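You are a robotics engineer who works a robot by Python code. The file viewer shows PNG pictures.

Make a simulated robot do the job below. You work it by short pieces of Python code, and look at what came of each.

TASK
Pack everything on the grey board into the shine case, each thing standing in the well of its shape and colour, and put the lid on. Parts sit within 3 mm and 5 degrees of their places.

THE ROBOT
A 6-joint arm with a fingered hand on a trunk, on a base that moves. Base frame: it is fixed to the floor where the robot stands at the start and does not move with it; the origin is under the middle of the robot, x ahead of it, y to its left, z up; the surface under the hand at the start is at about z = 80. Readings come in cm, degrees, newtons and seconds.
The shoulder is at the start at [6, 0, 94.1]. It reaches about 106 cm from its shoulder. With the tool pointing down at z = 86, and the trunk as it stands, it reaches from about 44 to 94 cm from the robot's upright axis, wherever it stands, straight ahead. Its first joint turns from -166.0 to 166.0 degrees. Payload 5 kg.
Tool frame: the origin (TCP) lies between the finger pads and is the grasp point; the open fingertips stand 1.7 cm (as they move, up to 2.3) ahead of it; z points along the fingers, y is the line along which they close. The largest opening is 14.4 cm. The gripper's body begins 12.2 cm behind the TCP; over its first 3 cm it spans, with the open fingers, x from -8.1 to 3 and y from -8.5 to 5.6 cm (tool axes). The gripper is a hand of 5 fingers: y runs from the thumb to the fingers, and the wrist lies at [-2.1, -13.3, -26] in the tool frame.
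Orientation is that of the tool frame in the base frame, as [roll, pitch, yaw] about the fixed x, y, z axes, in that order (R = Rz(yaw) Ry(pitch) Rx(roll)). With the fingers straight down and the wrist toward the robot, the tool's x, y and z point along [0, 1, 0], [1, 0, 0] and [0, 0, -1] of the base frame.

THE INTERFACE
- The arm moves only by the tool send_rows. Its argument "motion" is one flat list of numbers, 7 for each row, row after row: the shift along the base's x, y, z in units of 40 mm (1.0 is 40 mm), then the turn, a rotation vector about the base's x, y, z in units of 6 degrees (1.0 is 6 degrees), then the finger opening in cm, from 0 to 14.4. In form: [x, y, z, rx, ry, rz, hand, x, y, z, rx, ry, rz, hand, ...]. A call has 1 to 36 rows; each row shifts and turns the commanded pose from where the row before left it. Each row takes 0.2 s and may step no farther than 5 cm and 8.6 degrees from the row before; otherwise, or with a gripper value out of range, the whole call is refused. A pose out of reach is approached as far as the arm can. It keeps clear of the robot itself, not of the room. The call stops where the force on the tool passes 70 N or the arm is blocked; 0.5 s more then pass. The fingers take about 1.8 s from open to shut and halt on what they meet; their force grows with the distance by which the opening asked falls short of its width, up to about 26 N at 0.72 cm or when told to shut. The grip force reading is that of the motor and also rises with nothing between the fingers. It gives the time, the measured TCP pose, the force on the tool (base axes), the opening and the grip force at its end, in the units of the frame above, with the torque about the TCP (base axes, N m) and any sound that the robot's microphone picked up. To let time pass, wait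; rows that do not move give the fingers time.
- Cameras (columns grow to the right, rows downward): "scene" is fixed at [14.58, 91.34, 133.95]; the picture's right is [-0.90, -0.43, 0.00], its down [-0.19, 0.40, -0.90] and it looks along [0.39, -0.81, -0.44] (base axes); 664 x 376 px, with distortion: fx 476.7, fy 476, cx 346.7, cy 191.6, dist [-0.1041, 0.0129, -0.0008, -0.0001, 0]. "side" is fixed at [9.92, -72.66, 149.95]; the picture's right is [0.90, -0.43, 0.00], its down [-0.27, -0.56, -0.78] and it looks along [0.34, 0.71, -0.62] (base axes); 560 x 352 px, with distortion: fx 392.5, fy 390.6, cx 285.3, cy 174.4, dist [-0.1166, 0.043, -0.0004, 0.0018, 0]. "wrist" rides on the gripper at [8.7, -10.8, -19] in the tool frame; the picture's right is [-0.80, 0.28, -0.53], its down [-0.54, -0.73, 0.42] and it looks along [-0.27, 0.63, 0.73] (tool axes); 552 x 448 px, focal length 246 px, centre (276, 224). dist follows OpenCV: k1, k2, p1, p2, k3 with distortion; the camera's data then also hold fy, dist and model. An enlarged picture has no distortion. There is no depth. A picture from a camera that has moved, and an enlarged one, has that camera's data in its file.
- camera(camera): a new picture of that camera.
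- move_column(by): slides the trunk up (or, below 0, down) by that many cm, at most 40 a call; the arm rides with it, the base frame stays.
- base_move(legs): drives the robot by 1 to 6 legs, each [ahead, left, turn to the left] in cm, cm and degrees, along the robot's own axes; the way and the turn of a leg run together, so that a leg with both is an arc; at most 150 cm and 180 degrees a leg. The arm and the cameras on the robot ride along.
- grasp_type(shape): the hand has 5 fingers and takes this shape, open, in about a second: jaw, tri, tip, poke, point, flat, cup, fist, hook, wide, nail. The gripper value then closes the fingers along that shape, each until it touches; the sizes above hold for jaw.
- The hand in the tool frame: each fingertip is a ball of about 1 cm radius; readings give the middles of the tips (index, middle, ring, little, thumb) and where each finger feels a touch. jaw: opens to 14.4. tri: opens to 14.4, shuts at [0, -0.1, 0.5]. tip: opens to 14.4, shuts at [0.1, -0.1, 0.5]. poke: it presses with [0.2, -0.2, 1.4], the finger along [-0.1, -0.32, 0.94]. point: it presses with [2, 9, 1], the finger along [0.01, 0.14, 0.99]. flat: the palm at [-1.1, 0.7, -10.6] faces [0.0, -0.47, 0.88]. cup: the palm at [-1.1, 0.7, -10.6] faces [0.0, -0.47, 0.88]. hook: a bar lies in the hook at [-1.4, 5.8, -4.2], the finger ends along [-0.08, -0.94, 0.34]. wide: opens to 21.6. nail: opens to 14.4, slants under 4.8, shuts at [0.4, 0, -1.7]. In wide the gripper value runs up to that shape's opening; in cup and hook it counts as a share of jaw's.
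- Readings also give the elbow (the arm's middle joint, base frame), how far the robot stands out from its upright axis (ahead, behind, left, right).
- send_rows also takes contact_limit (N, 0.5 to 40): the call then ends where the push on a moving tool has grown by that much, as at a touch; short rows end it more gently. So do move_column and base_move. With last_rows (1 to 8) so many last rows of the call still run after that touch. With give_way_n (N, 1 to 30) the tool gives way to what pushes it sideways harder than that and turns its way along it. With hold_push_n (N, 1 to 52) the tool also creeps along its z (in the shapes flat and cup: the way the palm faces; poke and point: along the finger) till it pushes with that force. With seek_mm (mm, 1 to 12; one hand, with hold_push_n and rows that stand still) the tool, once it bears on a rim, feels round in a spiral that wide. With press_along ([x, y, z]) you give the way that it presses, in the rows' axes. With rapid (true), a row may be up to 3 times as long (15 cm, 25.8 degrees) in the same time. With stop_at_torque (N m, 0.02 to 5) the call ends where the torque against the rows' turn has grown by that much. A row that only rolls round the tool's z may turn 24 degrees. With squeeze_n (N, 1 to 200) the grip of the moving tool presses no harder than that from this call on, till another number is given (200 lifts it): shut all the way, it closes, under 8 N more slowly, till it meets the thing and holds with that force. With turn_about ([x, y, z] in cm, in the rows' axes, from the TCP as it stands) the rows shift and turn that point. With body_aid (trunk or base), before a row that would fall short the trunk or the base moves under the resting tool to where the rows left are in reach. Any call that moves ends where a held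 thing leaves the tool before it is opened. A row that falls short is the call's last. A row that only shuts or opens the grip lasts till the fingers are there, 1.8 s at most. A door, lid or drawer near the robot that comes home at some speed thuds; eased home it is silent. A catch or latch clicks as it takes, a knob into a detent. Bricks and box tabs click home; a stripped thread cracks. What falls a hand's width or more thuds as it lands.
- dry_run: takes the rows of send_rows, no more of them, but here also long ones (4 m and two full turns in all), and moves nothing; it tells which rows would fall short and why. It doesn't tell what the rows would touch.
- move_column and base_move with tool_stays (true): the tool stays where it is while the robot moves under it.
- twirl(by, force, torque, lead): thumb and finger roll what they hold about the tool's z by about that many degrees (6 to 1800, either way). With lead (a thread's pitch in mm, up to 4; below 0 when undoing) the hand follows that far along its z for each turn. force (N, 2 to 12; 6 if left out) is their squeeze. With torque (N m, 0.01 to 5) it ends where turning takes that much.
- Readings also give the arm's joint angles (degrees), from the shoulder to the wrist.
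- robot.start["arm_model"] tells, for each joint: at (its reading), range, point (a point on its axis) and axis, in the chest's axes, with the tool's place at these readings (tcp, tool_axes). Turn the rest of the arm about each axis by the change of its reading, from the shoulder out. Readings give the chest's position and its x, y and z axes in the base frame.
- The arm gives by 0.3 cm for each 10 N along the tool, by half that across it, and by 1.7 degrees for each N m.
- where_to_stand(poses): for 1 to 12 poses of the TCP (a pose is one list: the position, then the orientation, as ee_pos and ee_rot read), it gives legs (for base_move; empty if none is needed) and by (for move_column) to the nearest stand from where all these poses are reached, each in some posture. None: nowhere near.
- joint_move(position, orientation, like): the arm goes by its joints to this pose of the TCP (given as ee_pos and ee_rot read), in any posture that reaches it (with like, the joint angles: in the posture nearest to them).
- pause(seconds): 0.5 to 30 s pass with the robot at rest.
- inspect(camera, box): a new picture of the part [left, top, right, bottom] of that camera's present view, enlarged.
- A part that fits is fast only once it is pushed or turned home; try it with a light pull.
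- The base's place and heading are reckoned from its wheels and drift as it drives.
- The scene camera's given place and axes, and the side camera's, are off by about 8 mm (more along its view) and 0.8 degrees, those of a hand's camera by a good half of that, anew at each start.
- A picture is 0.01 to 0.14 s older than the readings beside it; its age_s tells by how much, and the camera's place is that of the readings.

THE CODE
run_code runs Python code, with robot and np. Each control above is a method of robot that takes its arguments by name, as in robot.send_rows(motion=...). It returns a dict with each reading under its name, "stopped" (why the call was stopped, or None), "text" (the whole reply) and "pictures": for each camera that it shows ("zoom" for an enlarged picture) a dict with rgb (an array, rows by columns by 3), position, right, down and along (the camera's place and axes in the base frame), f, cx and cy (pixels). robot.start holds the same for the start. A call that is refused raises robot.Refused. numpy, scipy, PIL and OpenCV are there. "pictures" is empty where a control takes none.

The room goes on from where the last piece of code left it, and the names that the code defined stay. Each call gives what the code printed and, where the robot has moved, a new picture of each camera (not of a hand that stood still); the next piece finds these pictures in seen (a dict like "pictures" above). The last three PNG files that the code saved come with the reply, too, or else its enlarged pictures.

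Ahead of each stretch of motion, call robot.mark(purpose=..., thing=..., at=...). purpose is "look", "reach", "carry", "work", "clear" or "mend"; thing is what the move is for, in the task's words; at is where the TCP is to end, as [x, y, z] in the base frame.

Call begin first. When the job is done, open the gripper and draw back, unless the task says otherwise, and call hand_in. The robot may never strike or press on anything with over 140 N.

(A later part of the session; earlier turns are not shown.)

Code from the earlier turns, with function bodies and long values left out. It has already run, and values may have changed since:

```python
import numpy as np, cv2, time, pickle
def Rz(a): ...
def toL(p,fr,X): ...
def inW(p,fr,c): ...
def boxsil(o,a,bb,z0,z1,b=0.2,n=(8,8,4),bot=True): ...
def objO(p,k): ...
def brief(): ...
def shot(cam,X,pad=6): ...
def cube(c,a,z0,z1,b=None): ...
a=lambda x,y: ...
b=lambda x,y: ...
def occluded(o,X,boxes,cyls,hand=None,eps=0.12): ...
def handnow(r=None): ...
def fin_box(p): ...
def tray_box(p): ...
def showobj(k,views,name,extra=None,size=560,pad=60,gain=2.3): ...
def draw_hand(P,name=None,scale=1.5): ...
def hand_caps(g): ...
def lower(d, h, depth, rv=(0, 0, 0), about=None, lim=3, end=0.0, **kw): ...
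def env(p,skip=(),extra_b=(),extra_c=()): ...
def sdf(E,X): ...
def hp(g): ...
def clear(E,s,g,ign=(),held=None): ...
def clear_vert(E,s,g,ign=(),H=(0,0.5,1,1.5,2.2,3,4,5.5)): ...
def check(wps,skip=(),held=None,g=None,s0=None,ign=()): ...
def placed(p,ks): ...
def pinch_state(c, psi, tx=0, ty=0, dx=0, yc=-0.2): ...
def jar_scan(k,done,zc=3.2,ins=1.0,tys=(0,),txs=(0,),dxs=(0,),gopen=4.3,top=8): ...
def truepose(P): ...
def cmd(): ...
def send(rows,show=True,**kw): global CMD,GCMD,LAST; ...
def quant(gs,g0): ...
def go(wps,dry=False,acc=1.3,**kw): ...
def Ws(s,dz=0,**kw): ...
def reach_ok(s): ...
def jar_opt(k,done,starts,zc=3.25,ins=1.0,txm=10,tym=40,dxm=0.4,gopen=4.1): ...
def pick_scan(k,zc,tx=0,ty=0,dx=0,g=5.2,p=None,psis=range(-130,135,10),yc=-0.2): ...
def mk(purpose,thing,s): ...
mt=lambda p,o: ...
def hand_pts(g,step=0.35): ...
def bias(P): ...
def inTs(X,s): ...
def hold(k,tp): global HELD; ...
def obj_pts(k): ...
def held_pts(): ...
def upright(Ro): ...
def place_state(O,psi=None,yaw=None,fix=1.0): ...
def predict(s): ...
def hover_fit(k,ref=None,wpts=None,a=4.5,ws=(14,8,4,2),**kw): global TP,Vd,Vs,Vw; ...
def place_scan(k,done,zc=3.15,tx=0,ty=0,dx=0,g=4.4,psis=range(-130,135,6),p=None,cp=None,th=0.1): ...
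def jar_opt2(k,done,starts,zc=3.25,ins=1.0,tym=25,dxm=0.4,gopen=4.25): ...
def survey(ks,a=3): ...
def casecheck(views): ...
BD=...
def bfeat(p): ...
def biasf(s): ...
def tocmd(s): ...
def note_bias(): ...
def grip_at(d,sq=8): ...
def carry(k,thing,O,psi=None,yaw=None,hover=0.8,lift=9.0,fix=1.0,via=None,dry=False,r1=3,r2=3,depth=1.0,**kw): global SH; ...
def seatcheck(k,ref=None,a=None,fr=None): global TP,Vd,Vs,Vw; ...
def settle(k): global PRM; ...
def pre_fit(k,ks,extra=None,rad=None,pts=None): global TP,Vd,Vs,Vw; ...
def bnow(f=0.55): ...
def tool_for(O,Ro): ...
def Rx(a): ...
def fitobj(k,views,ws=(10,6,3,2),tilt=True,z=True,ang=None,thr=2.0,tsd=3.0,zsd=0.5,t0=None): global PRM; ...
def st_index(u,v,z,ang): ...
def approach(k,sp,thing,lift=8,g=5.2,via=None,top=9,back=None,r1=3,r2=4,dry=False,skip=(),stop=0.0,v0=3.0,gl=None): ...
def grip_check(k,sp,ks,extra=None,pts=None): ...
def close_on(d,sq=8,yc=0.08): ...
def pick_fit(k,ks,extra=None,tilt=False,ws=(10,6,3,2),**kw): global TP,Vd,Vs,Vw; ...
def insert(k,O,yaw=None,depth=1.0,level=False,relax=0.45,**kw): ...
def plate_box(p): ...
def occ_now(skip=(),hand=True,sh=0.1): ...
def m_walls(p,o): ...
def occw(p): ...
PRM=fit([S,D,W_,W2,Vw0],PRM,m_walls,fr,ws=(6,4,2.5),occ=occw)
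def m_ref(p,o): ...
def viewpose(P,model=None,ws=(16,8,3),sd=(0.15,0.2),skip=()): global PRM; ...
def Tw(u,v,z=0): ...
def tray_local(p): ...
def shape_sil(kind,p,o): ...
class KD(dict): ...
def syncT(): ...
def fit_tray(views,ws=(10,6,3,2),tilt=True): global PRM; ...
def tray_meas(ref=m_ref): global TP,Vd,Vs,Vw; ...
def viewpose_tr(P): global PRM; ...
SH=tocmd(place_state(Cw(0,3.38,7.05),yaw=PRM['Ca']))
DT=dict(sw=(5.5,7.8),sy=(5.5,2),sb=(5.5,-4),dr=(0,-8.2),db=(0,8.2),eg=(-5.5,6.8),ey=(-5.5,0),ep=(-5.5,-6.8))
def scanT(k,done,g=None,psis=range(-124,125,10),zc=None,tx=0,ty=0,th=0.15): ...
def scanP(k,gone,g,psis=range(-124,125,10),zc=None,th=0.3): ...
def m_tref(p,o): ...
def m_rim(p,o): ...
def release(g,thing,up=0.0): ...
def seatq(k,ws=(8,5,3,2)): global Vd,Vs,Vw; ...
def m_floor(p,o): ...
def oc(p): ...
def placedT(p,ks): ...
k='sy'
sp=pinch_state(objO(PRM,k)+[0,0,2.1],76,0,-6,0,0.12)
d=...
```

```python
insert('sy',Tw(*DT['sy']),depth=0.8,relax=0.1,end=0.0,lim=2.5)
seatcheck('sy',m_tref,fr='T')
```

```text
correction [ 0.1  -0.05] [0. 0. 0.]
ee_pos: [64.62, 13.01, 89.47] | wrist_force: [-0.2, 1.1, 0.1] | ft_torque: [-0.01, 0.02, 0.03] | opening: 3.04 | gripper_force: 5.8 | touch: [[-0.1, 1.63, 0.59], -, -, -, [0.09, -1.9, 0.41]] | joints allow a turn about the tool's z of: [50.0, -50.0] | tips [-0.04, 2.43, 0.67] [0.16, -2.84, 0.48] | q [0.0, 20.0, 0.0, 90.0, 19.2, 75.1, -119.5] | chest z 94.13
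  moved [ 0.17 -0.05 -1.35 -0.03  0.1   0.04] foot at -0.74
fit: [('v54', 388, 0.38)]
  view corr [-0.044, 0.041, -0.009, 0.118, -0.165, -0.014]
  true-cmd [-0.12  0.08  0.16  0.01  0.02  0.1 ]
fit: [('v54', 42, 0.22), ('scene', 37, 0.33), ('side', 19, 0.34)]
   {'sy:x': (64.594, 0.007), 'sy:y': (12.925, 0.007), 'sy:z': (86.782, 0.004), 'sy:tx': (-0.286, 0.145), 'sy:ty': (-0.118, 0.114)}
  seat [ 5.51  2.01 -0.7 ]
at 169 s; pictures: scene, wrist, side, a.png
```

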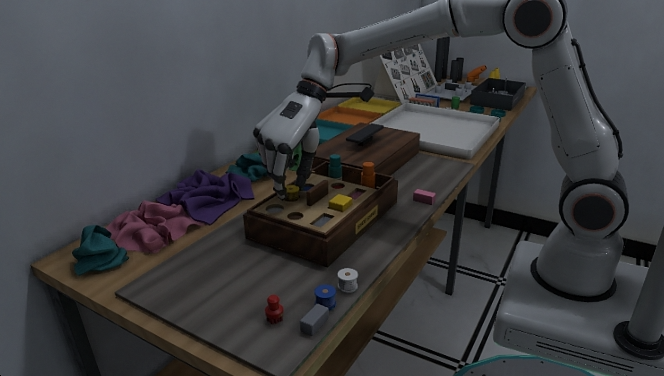

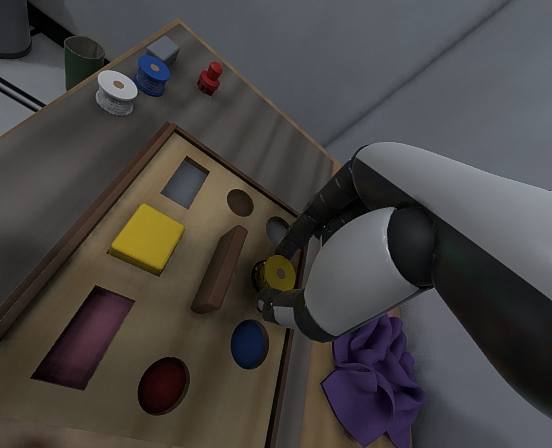

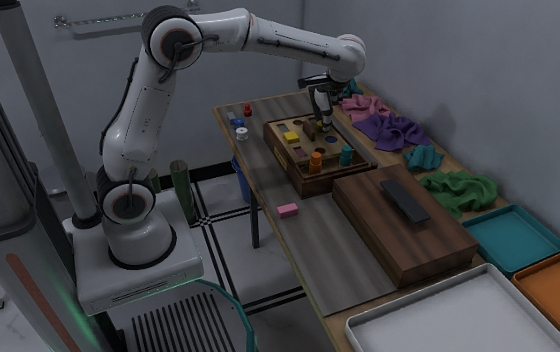

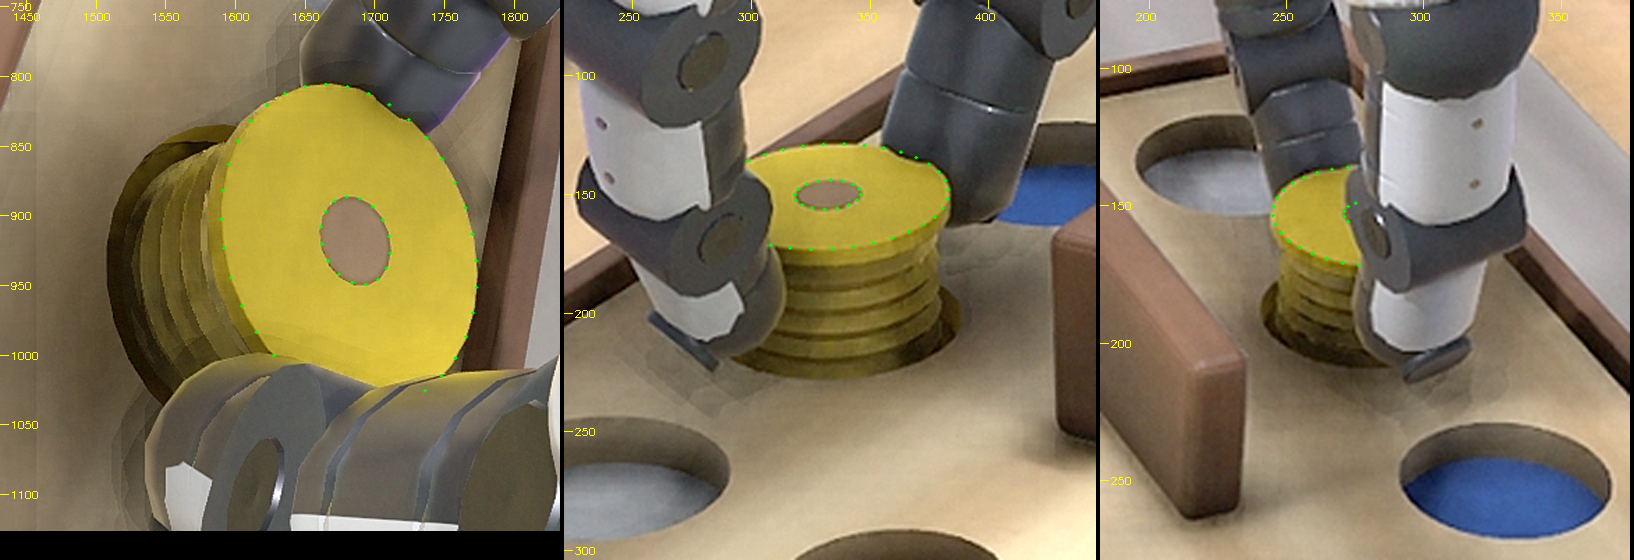

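```python
release(4.1,'yellow spool',-0.08); seatq('sy'); PRM['sy:tx']=PRM['sy:ty']=0.
t=toL(PRM,'T',objO(PRM,'sy'))[0]
k='ep'; sp=pinch_state(objO(PRM,k)+[0,0,1.95],PRM[k+':a'],0,0,0,0.05); print(sp,reach_ok(sp))
if abs(t[2]+0.8)<0.06 and reach_ok(sp)[0]:
    approach(k,sp,'pink block',lift=6.5,g=3.6,top=12,r1=2.5,r2=4,dry=True)
```

```text
fit: [('v55', 383, 0.36)]
  view corr [-0.12, 0.001, -0.011, 0.053, -0.047, -0.076]
fit: [('v55', 51, 0.25), ('scene', 43, 0.32), ('side', 23, 0.33)]
   {'sy:x': (64.65, 0.006), 'sy:y': (12.955, 0.006), 'sy:z': (86.677, 0.003), 'sy:tx': (-0.258, 0.12), 'sy:ty': (-0.307, 0.109)}
  seat [ 5.56  2.04 -0.81] target (5.5, 2) yaw 8.18
[ 41.71 -10.24  83.49  85.47   0.     0.  ] (True, array([  33.,    6.,    0.,  118.,    5.,   94., -159.]), 0.44)
  clear: {'sy': (0.26, 'i_dist', [64.6, 13.0, 89.8, 80.1]), 'wall': (2.08, 'r_mid', [41.6, -10.1, 84.7, 85.5]), 'board': (0.97, 'i_dist', [41.6, -10.1, 83.5, 85.5])} | ik err 0.0000 end q [  33.    5.    0.  118.    5.   93. -159.] min |j6| 75
16 rows; every row is in reach
at 170 s; pictures: scene, wrist, side, a.png
```

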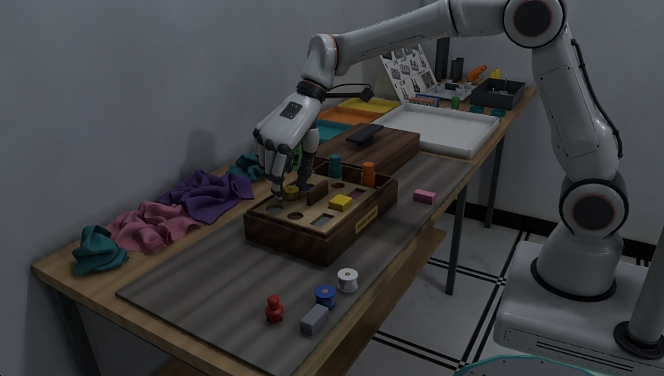

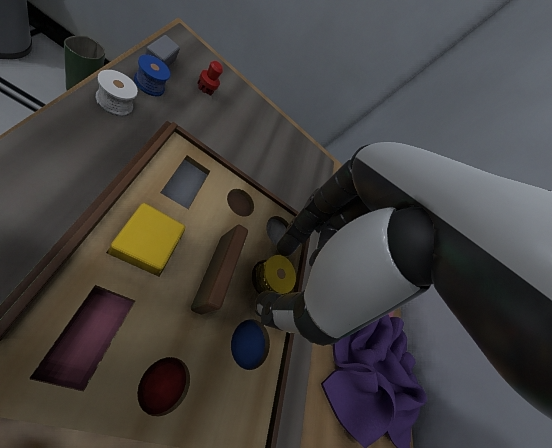

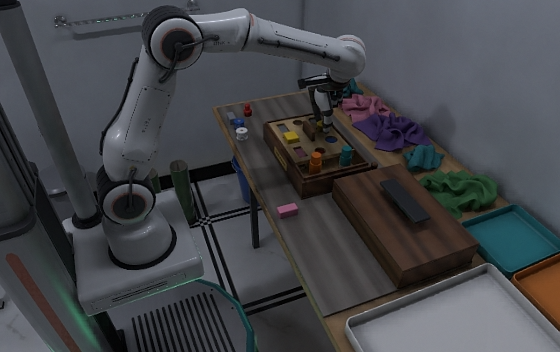

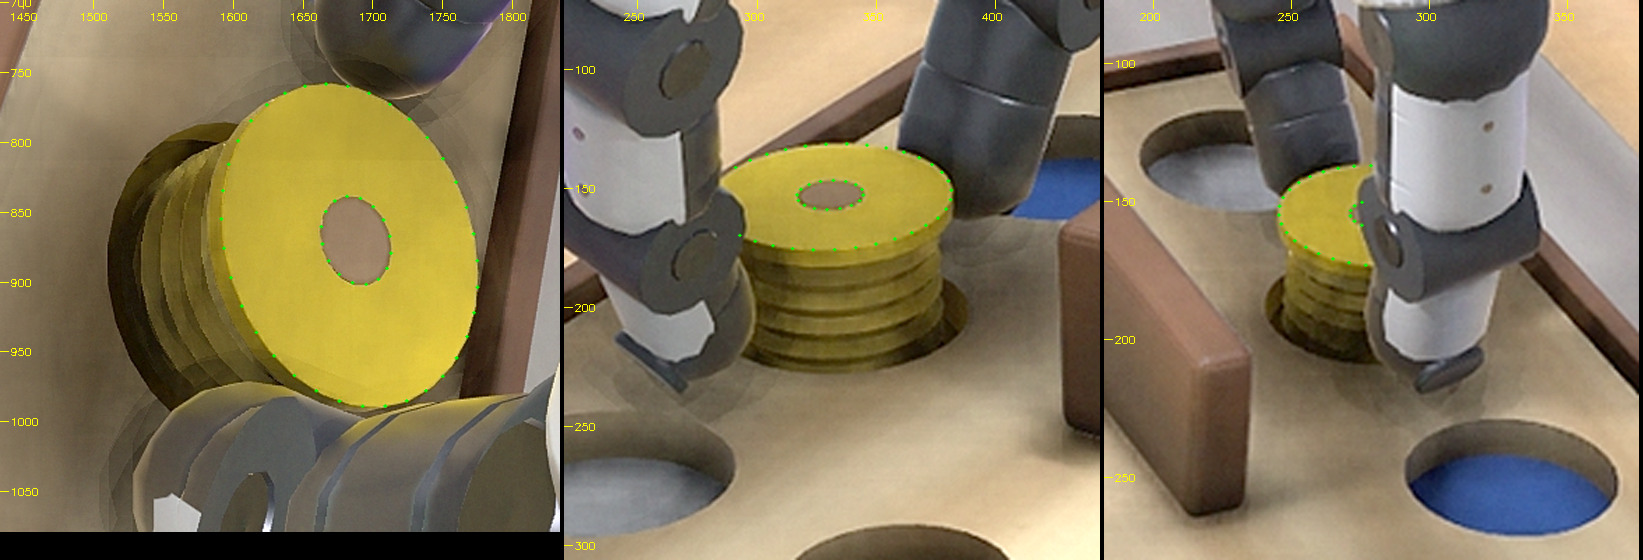

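```python
approach(k,sp,'pink block',lift=6.5,g=3.6,top=12,r1=2.5,r2=4)
d=grip_check(k,sp,['ey'],extra=m_rim)
```

```text
clear: {'sy': (0.26, 'i_dist', [64.6, 13.0, 89.8, 80.1]), 'wall': (2.08, 'r_mid', [41.6, -10.1, 84.7, 85.5]), 'board': (0.97, 'i_dist', [41.6, -10.1, 83.5, 85.5])} | ik err 0.0000 end q [  33.    5.    0.  118.    5.   93. -159.] min |j6| 75
ee_pos: [41.6, -10.08, 83.74] | wrist_force: [-0.5, 1.3, -0.1] | ft_torque: [0.0, -0.06, 0.02] | opening: 3.93 | gripper_force: 0.0 | joints allow a turn about the tool's z of: [80.0, -10.0] | tips [0.03, 2.91, 0.48] [-0.04, -2.96, 0.36] | q [32.9, 5.4, 0.0, 117.8, 4.5, 94.3, -159.7] | chest z 94.2
  rows 16 cmd [ 41.61 -10.13  83.48  85.47   0.     0.  ] read-cmd [-0.01  0.05  0.26 -0.   -0.16  0.02]
fit: [('v56', 11, 0.09)]
  view corr [-0.236, -0.095, 0.013, 0.389, 0.028, 0.088]
  true-cmd [-0.12 -0.2   0.31  0.09 -0.55  0.07] model [ 0.09 -0.11  0.01]
  needed shift [ 0.22  0.09 -0.3 ] in tool [-0.21  0.11  0.3 ]
at 174 s; pictures: scene, wrist, side, a.png
```

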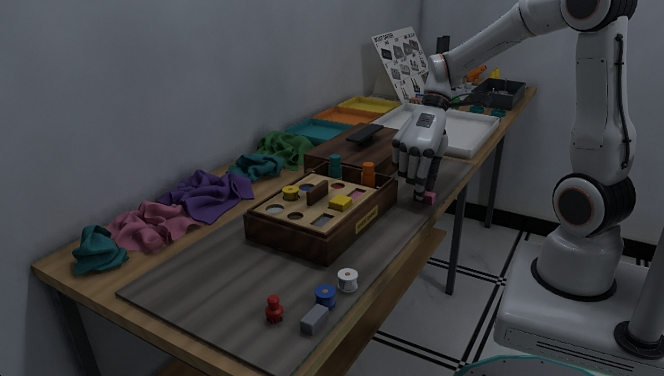

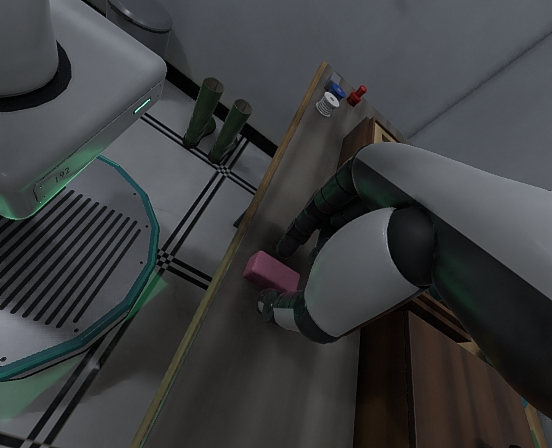

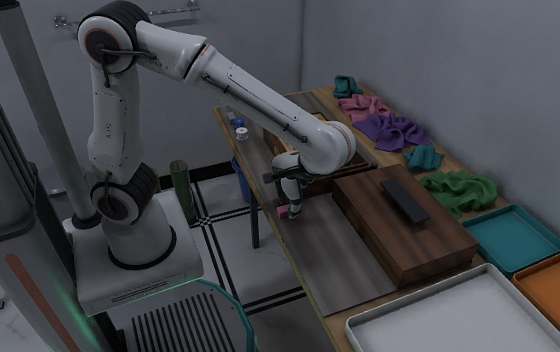

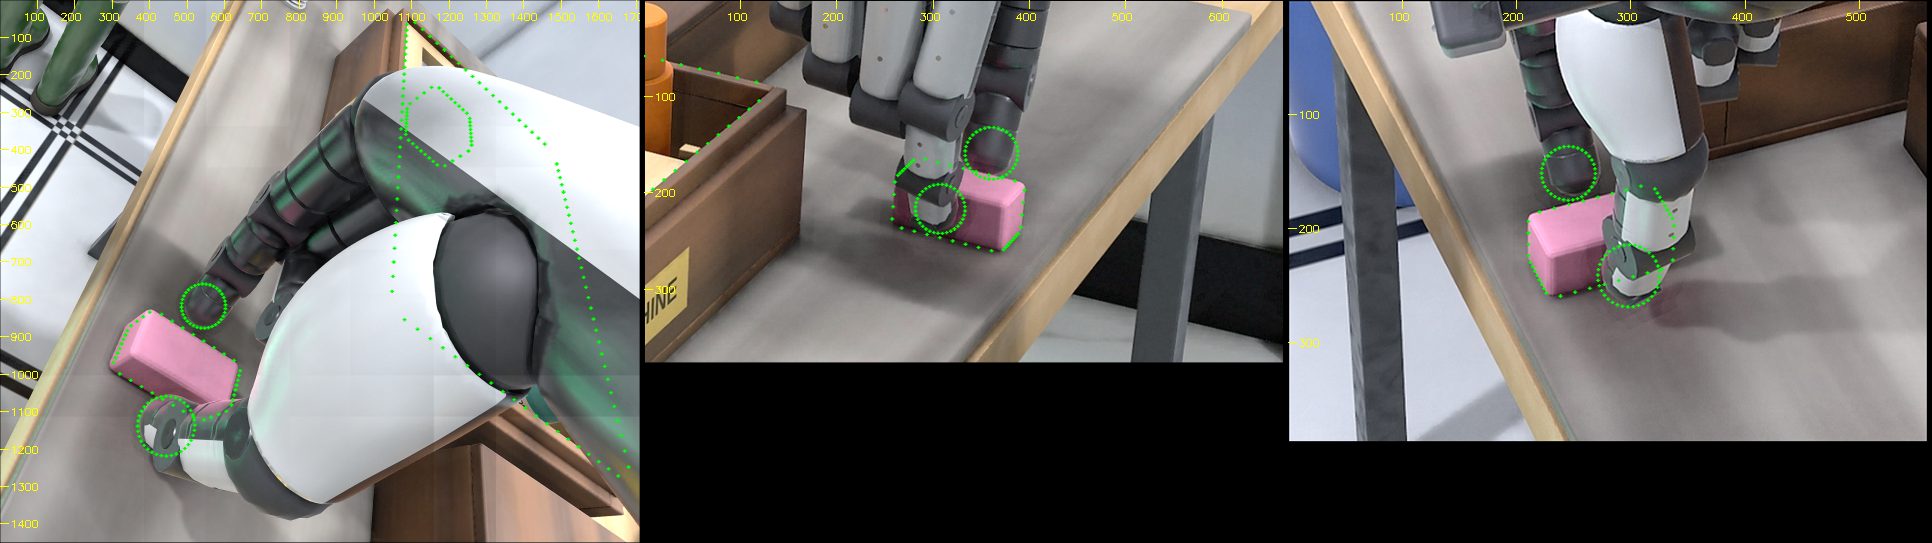

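```python
BD.pop()
def m_out(p,o):
    # outer walls of the case: vertical corners and the shoulder, as a silhouette
    X,T=boxsil((o-np.array([p['Cx'],p['Cy'],p['Cz']]))@Rz(p['Ca']),p['ou'],p['ov'],-1.6,p['oz'],0.05,n=(20,30,8)) if o is not None else boxsil(np.array([-30,-30,30.]),p['ou'],p['ov'],-1.6,p['oz'],0.05,n=(20,30,8))
    return inW(p,'C',(X,T*(X[:,2]<p['oz']-0.2)[:,None]))
d=grip_check(k,sp,['ep','sw','Ld'],extra=m_out)
```

```text
fit: [('v57', 127, 0.51)]
  view corr [-0.044, -0.028, -0.051, 0.093, -0.007, 0.031]
  true-cmd [ 0.07 -0.14  0.24  0.03 -0.26  0.02] model [ 0.09 -0.11  0.01]
  needed shift [ 0.03  0.03 -0.23] in tool [-0.02  0.03  0.23]
at 174 s; pictures: a.png
```

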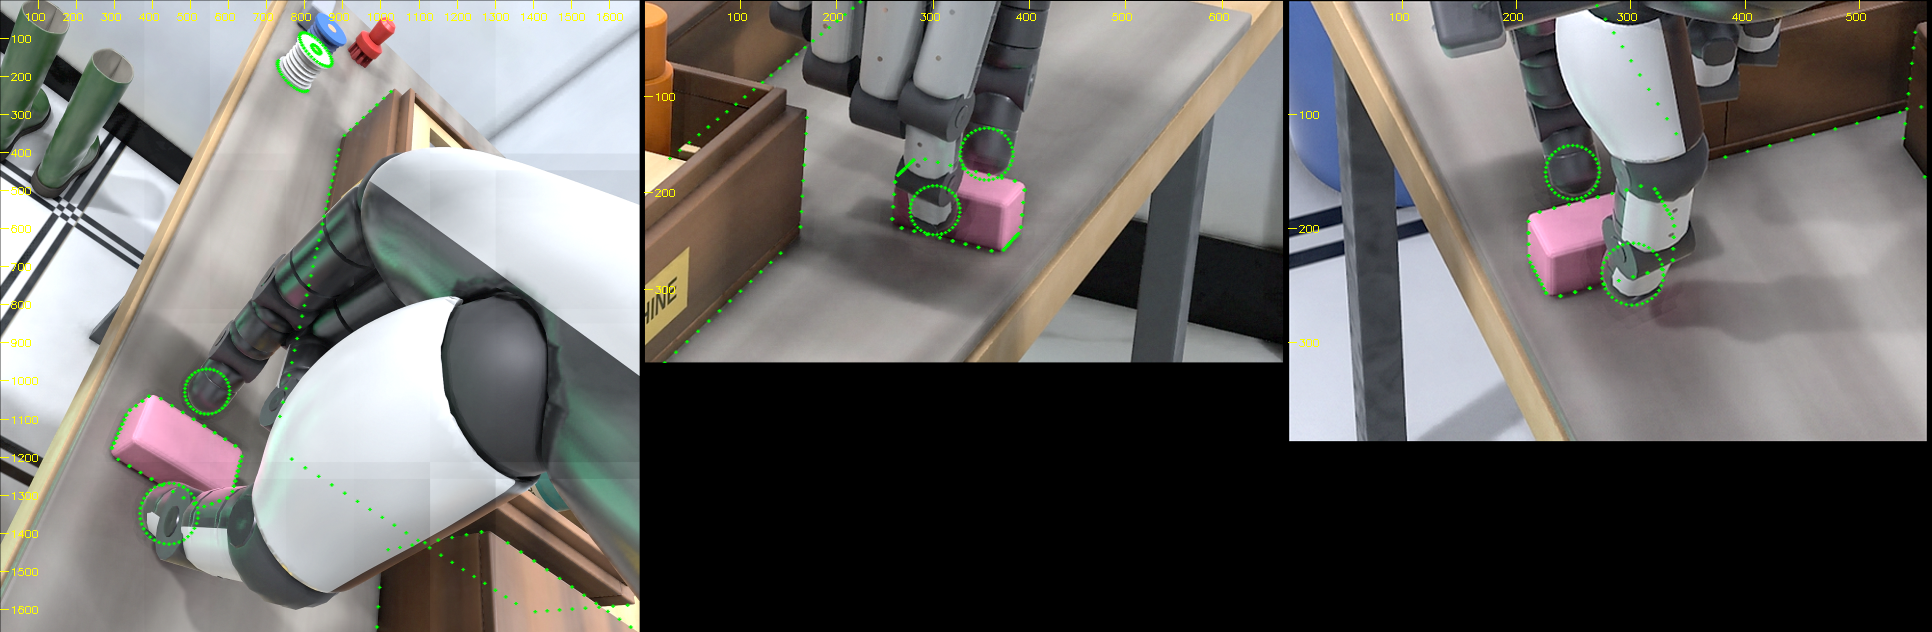

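```python
close_on(np.array([0.0,0.0,-0.26]),sq=6,yc=0.0)
pick_fit('ep',['sw','Ld'],extra=m_out,tilt=True,tsd=1.0)
carry('ep','pink block',Tw(*DT['ep']),yaw=PRM['Ta'],hover=0.6,lift=12,fix=0,r1=4,r2=3,depth=0.8,dry=True); print(SH)
```

```text
ee_pos: [41.63, -10.16, 83.47] | wrist_force: [-0.7, -0.7, 0.7] | ft_torque: [-0.01, 0.01, 0.0] | opening: 2.42 | gripper_force: 5.8 | touch: [[0.1, 1.06, 0.45], -, -, -, [0.06, -1.34, 0.45]] | joints allow a turn about the tool's z of: [80.0, -10.0] | tips [0.08, 1.9, 0.51] [0.04, -2.29, 0.41] | q [32.8, 5.6, 0.0, 118.1, 4.9, 93.6, -159.7] | chest z 94.19
fit: [('v58', 114, 0.41)]
  view corr [-0.058, -0.089, 0.149, -0.11, 0.121, -0.093]
  true-cmd [ 0.02 -0.1   0.31 -0.1   0.01  0.07] model [ 0.09 -0.11  0.03]
fit: [('scene', 28, 1.5), ('side', 19, 0.69)]
   {'ep:x': (41.69, 0.005), 'ep:y': (-10.31, 0.013), 'ep:a': (85.195, 0.514)}
fit: [('v58', 24, 0.42), ('scene', 17, 0.95), ('side', 17, 1.78)]
   {'ep:x': (41.651, 0.007), 'ep:y': (-10.218, 0.011), 'ep:a': (85.84, 0.254), 'ep:tx': (-0.423, 0.443), 'ep:ty': (-0.655, 0.345)}
  moved [-0.06 -0.02  0.  ] yaw 0.37
  foot in tool [-0.01  0.02  2.44]
  clear: {'board': (0.96, 'i_dist', [41.6, -10.2, 83.5, 85.5]), 'bo': (1.71, 'held', [49.5, 0.5, 95.2, 22.4]), 'ey': (2.23, 'held', [52.9, 5.0, 91.6, -4.9]), 'wall': (1.51, 't_dist', [52.9, 5.0, 90.5, -4.9])} | ik err 0.0000 end q [ -7. -15.   0. 129. -23.  36.  12.] min |j6| 36
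18 rows; every row is in reach
[52.89  5.04 90.5  -4.9   0.01  0.07]
at 175 s; pictures: scene, wrist, side, b.png
```

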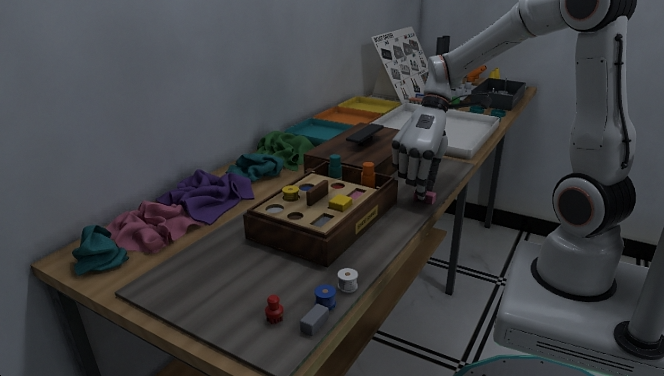

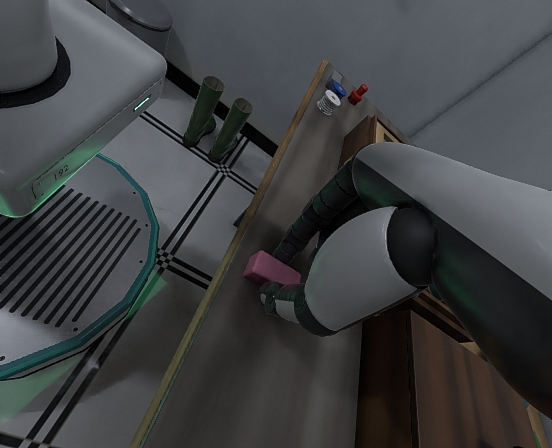

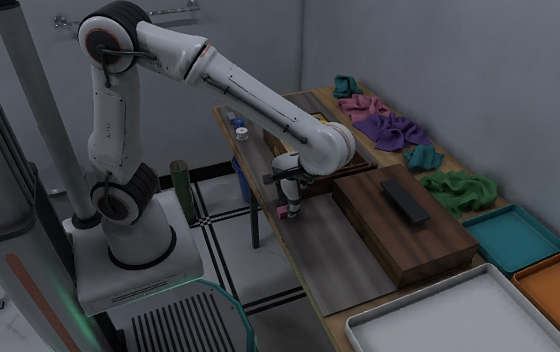

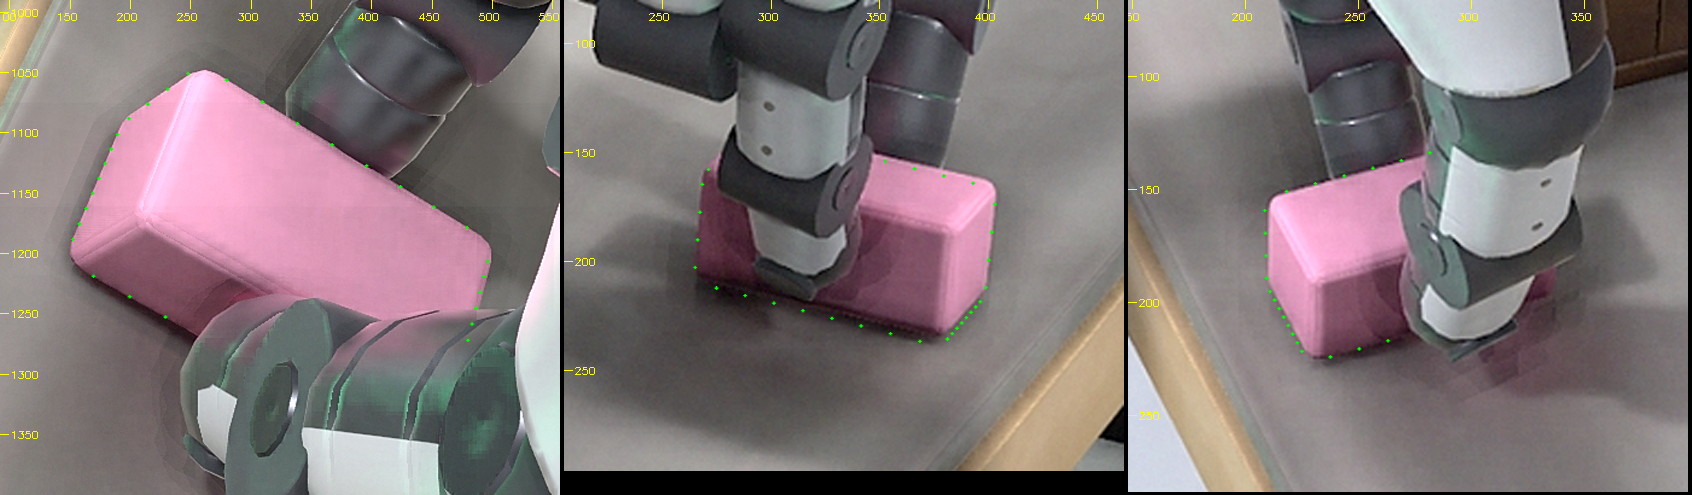

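```python
carry('ep','pink block',Tw(*DT['ep']),yaw=PRM['Ta'],hover=0.7,lift=12.6,fix=0,r1=4,r2=3,depth=0.8)
hover_fit('ep',m_tref); print('tray frame',toL(PRM,'T',objO(PRM,'ep'))[0],DT['ep'],'yaw',PRM['ep:a']-PRM['Ta'])
```

```text
clear: {'board': (0.96, 'i_dist', [41.6, -10.2, 83.5, 85.5]), 'bo': (2.2, 'held', [49.4, 0.3, 95.8, 23.1]), 'ey': (2.23, 'held', [52.9, 5.0, 91.6, -4.9]), 'wall': (1.6, 't_dist', [52.9, 5.0, 90.6, -4.9])} | ik err 0.0000 end q [ -7. -15.   0. 129. -23.  36.  12.] min |j6| 36
ee_pos: [52.8, 5.09, 90.78] | wrist_force: [0.4, -0.6, -0.3] | ft_torque: [-0.02, 0.0, 0.02] | opening: 2.32 | gripper_force: 6.0 | touch: [[0.08, 1.08, 0.55], -, -, -, [-0.01, -1.31, 0.39]] | joints allow a turn about the tool's z of: [210.0, 0.0] | tips [0.08, 1.9, 0.51] [0.04, -2.29, 0.41] | q [-6.8, -15.7, 0.0, 128.6, -22.5, 36.2, 11.1] | chest z 94.07
  rows 19 cmd [52.89  5.04 90.6  -4.9   0.01  0.07] read-cmd [-0.09  0.05  0.18  0.5  -0.21 -0.07]
fit: [('v59', 352, 0.28)]
  view corr [-0.027, 0.034, -0.046, 0.019, 0.027, 0.093]
  true [52.82  5.19 90.83 -4.61 -0.    0.01] true-cmd [-0.07  0.15  0.23  0.3  -0.02 -0.06]
fit: [('v59', 23, 0.23), ('scene', 24, 0.23), ('side', 25, 0.64)]
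   {'ep:x': (52.787, 0.009), 'ep:y': (5.231, 0.005), 'ep:z': (88.53, 0.006), 'ep:a': (-3.767, 0.146), 'ep:tx': (-0.086, 0.156), 'ep:ty': (-0.27, 0.33)}
  vs predicted [-0.05  0.05  0.14] case frame [-5.73 -3.23  5.84]
tray frame [-5.67 -6.58  1.04] (-5.5, -6.8) yaw 0.664315812576846
at 180 s; pictures: scene, wrist, side, a.png
```

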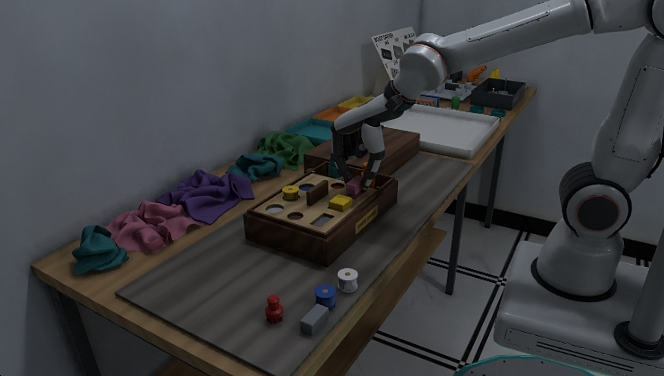

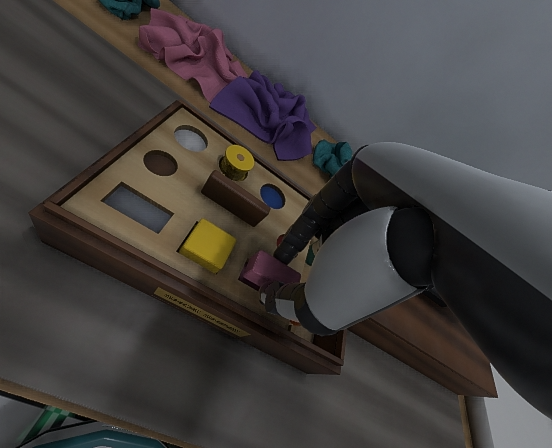

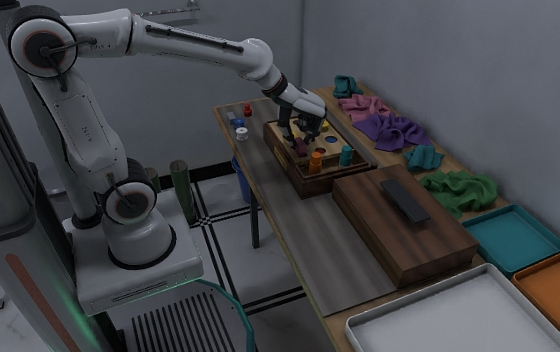

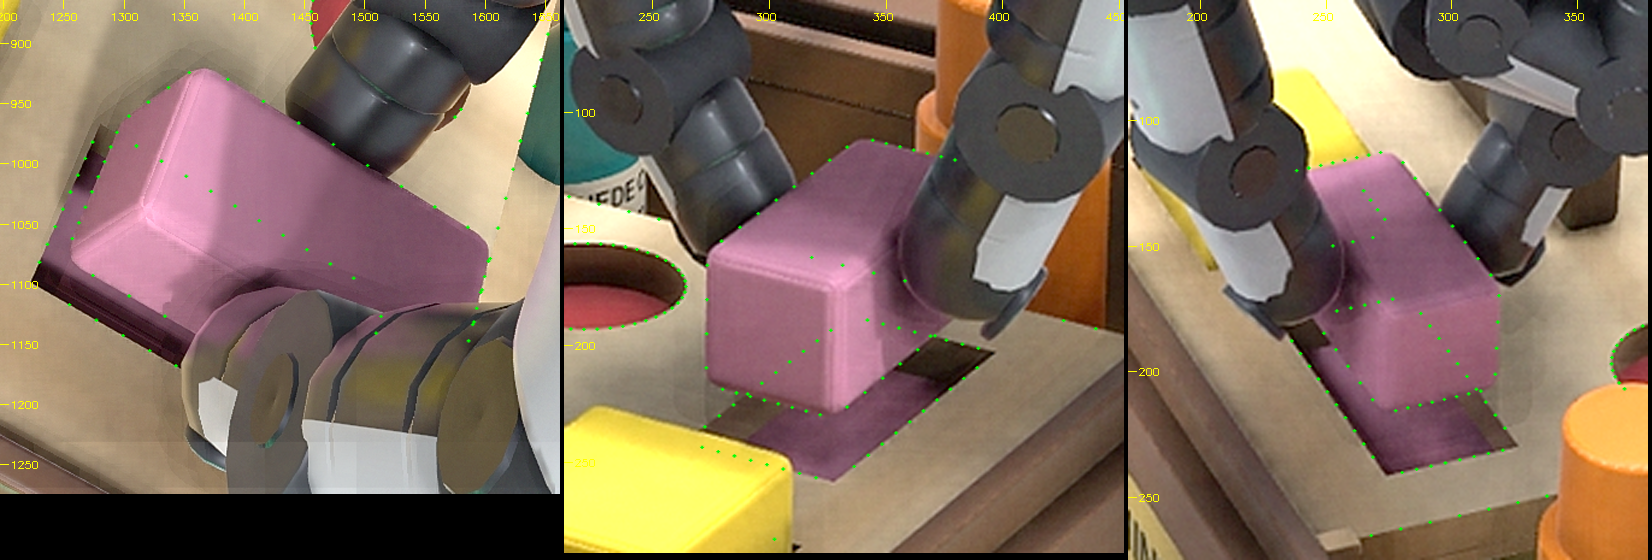

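```python
insert('ep',Tw(*DT['ep']),yaw=PRM['Ta'],depth=0.8,relax=0.25,end=0.08,lim=2.5)
seatcheck('ep',m_tref,fr='T'); print('yaw',PRM['ep:a']-PRM['Ta'])
```

```text
correction [ 0.12 -0.19] [ 0.    0.   -0.66]
ee_pos: [52.87, 4.91, 88.97] | wrist_force: [1.3, 0.6, 0.6] | ft_torque: [0.01, -0.04, -0.01] | opening: 2.3 | gripper_force: 5.5 | touch: [[0.2, 1.48, 0.9], -, -, -, [0.12, -1.23, 0.32]] | joints allow a turn about the tool's z of: [210.0, 0.0] | tips [0.15, 2.0, 0.57] [0.13, -2.07, 0.3] | q [-6.9, -14.5, 0.0, 130.1, -23.9, 33.4, 14.8] | chest z 94.07
  moved [ 0.07 -0.18 -1.81 -0.97  0.22 -0.15] foot at -0.77
fit: [('v60', 322, 0.28)]
  view corr [-0.04, -0.008, 0.065, 0.085, -0.034, -0.035]
  true-cmd [-0.09  0.16  0.25  0.16 -0.02 -0.13]
fit: [('v60', 15, 0.26), ('scene', 15, 0.2), ('side', 16, 0.21)]
   {'ep:x': (52.92, 0.016), 'ep:y': (5.084, 0.006), 'ep:z': (86.769, 0.007), 'ep:a': (-6.146, 0.185), 'ep:tx': (-0.446, 0.208), 'ep:ty': (1.609, 0.542)}
  seat [-5.52 -6.71 -0.72]
yaw -1.7144996083835293
at 182 s; pictures: scene, wrist, side, a.png
```

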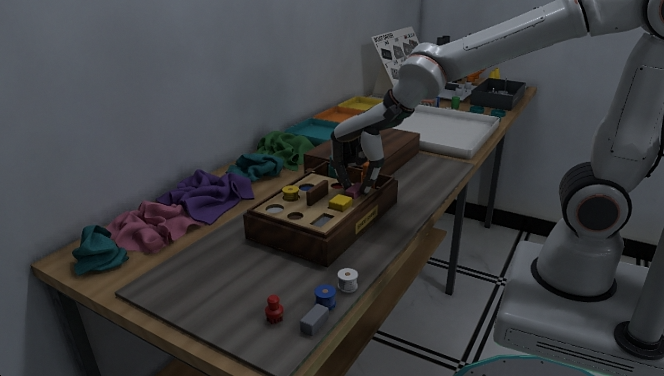

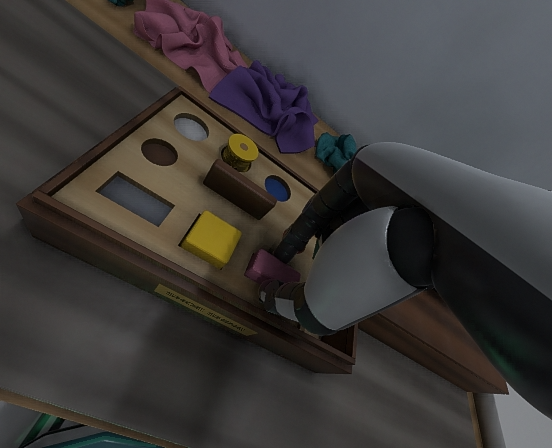

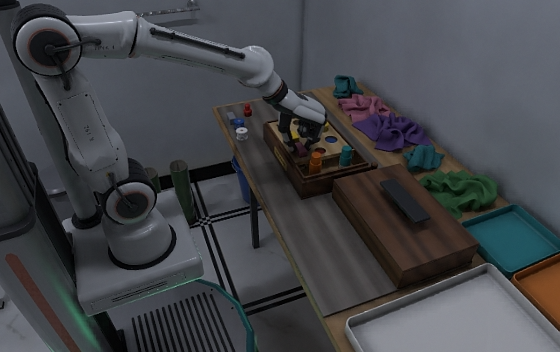

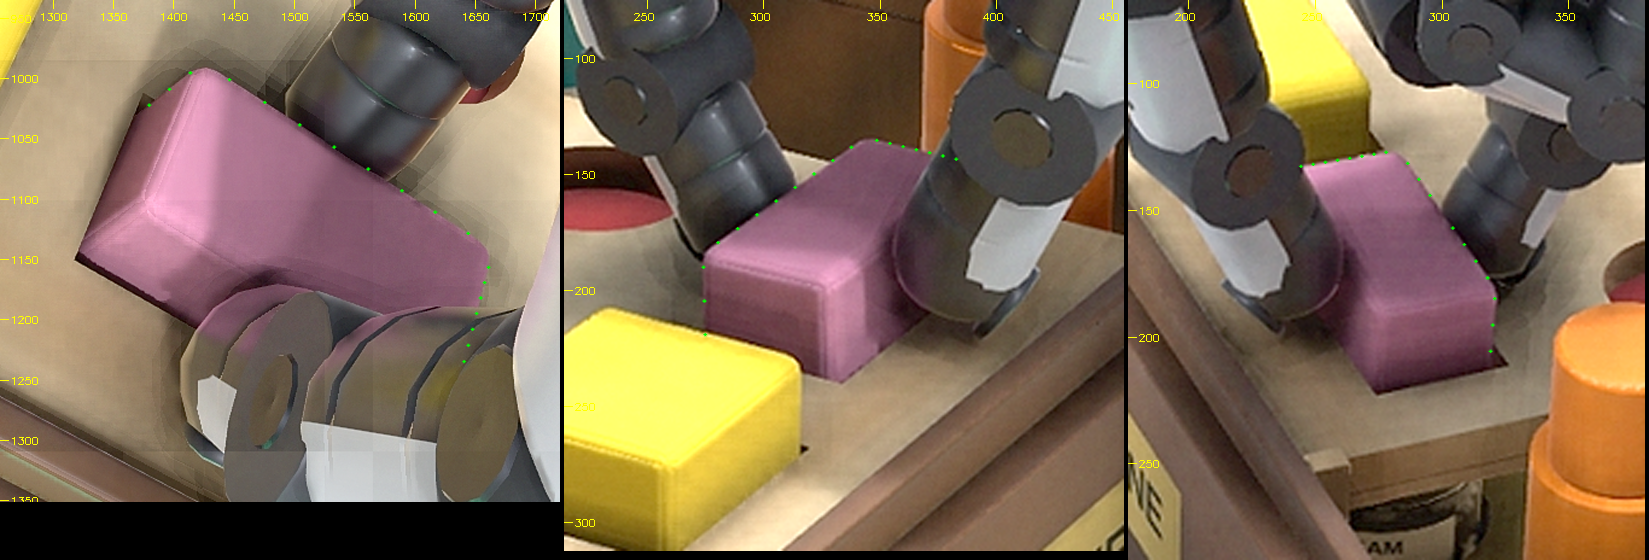

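```python
release(2.95,'pink block',0.12); brief(); seatq('ep'); PRM['ep:tx']=PRM['ep:ty']=0.
k='eg'; sp=pinch_state(objO(PRM,k)+[0,0,2.0],PRM[k+':a'],0,0,0,0.0); print(sp,reach_ok(sp))
approach(k,sp,'grey block',lift=5,g=3.5,top=10,r1=2.5,r2=4,dry=True)
```

```text
ee_pos: [52.88, 4.94, 89.01] | wrist_force: [-0.9, 0.1, -0.3] | ft_torque: [-0.02, 0.04, 0.0] | opening: 2.6 | gripper_force: 0.1 | joints allow a turn about the tool's z of: [210.0, 0.0] | tips [0.09, 2.17, 0.62] [0.17, -2.24, 0.37] | q [-7.0, -14.5, 0.0, 130.0, -24.0, 33.5, 14.8] | chest z 94.06
fit: [('v61', 320, 0.26)]
  view corr [-0.044, 0.004, 0.057, 0.089, -0.078, -0.05]
fit: [('v61', 16, 0.17), ('scene', 16, 0.19), ('side', 18, 0.13)]
   {'ep:x': (52.911, 0.017), 'ep:y': (5.102, 0.005), 'ep:z': (86.761, 0.007), 'ep:a': (-5.32, 0.167), 'ep:tx': (-0.502, 0.185), 'ep:ty': (1.895, 0.577)}
  seat [-5.53 -6.7  -0.72] target (-5.5, -6.8) yaw -0.89
[44.24 39.42 83.54 -4.01  0.    0.  ] (True, array([-57.,   8.,   0., 115., -60.,  55.,  76.]), 0.34)
  clear: {'wall': (-0.0, 't_dist', [52.9, 4.9, 89.0, -5.3]), 'ep': (0.24, 'i_dist', [52.9, 4.9, 89.4, -5.4]), 'dr': (0.71, 'DIP', [44.4, 39.5, 83.5, -4.0])} | ik err 0.0000 end q [-57.   9.   0. 114. -60.  55.  75.] min |j6| 34
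16 rows; every row is in reach
at 182 s; pictures: scene, wrist, side, a.png
```

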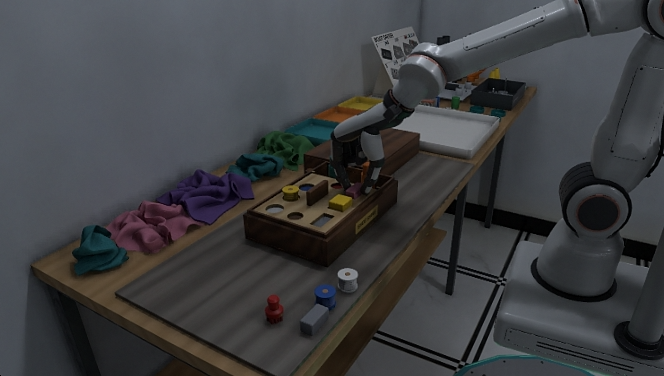

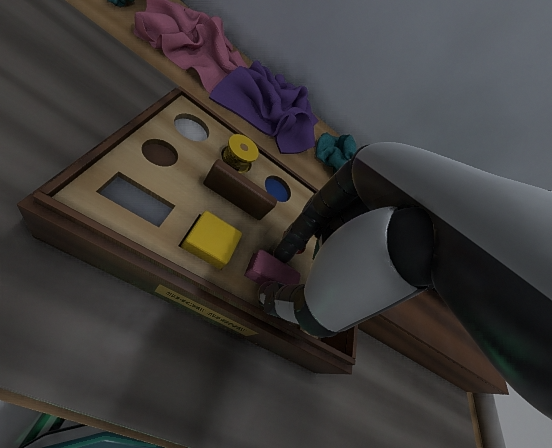

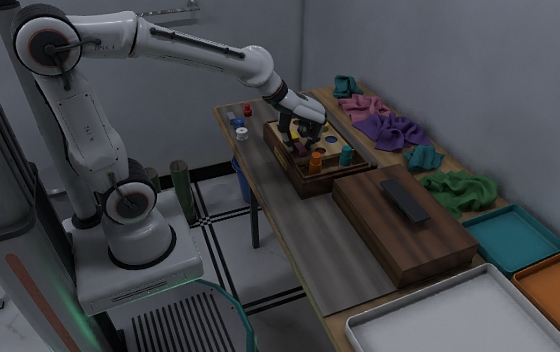

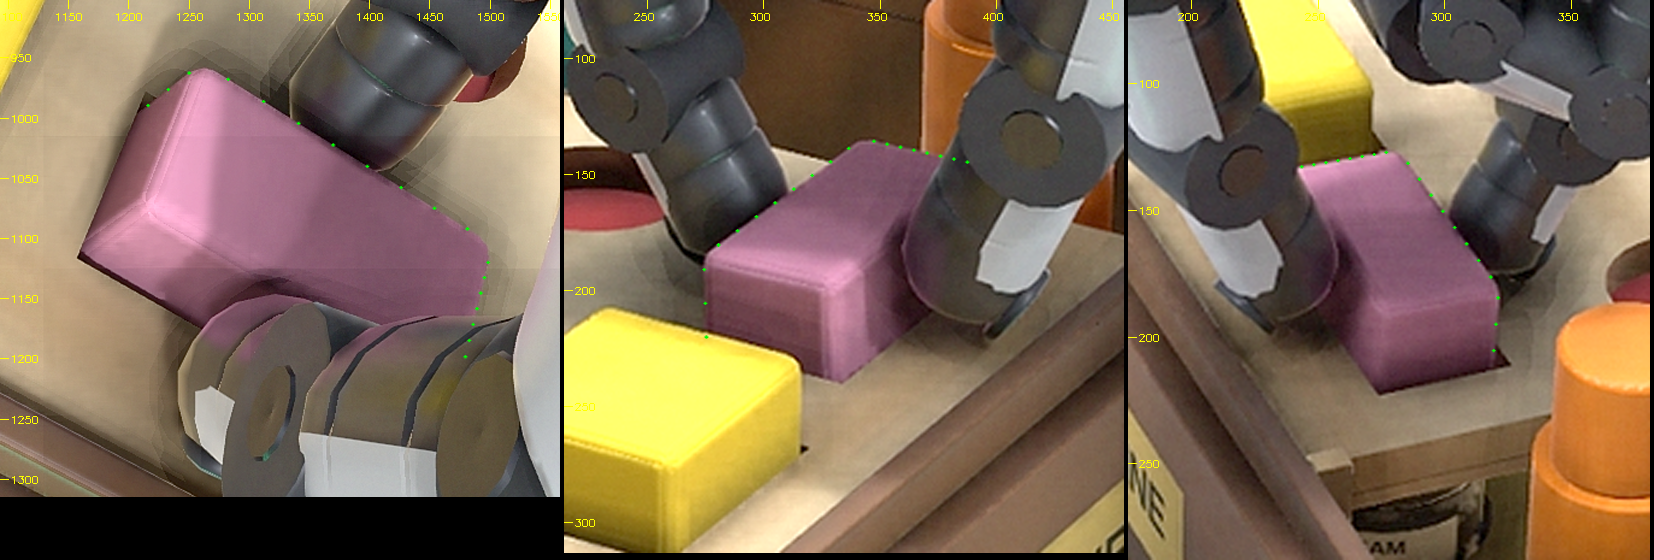

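```python
approach(k,sp,'grey block',lift=5,g=3.5,top=10,r1=2.5,r2=4,gl=3.5)
d=grip_check(k,sp,['eg','sb','dr','sw'])
c=objO(PRM,'ep'); X=cube(c,4,c[2],c[2]+3); V1,V2=shot('scene',X),shot('side',X); fitobj('ep',[V1,V2],ws=(5,3,2)); print('ep seat',toL(PRM,'T',objO(PRM,'ep'))[0],PRM['ep:a']-PRM['Ta']); showobj('ep',[V1,V2],'b.png')
```

```text
clear: {'wall': (-0.0, 't_dist', [52.9, 4.9, 89.0, -5.3]), 'ep': (0.26, 'i_dist', [52.9, 4.9, 89.4, -5.4]), 'dr': (0.71, 'DIP', [44.4, 39.5, 83.5, -4.0])} | ik err 0.0000 end q [-57.   9.   0. 114. -60.  55.  75.] min |j6| 34
ee_pos: [44.31, 39.55, 83.71] | wrist_force: [-0.2, -0.2, 0.4] | ft_torque: [0.03, -0.05, -0.01] | opening: 3.44 | gripper_force: 0.0 | joints allow a turn about the tool's z of: [170.0, -30.0] | tips [-0.03, 2.81, 0.57] [-0.05, -2.93, 0.36] | q [-57.0, 8.2, 0.0, 114.4, -60.4, 55.2, 75.2] | chest z 94.14
  rows 16 cmd [44.43 39.47 83.5  -4.01  0.   -0.  ] read-cmd [-0.12  0.08  0.21  0.11  0.02  0.  ]
fit: [('v62', 75, 0.47)]
  view corr [-0.161, -0.072, -0.01, -0.047, -0.106, 0.088]
  true-cmd [-0.32  0.15  0.15  0.2  -0.09 -0.04] model [-0.19 -0.04  0.04]
  needed shift [ 0.13 -0.19 -0.11] in tool [-0.18  0.15  0.11]
fit: [('scene', 0, None), ('side', 20, 0.28)]
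   {'ep:x': (52.927, 0.321), 'ep:y': (5.217, 0.589), 'ep:z': (86.61, 0.448), 'ep:a': (-3.716, 0.516), 'ep:tx': (2.053, 0.756), 'ep:ty': (0.052, 1.082)}
ep seat [-5.53 -6.58 -0.87] 0.7153578746966023
at 186 s; pictures: scene, wrist, side, a.png, b.png
```

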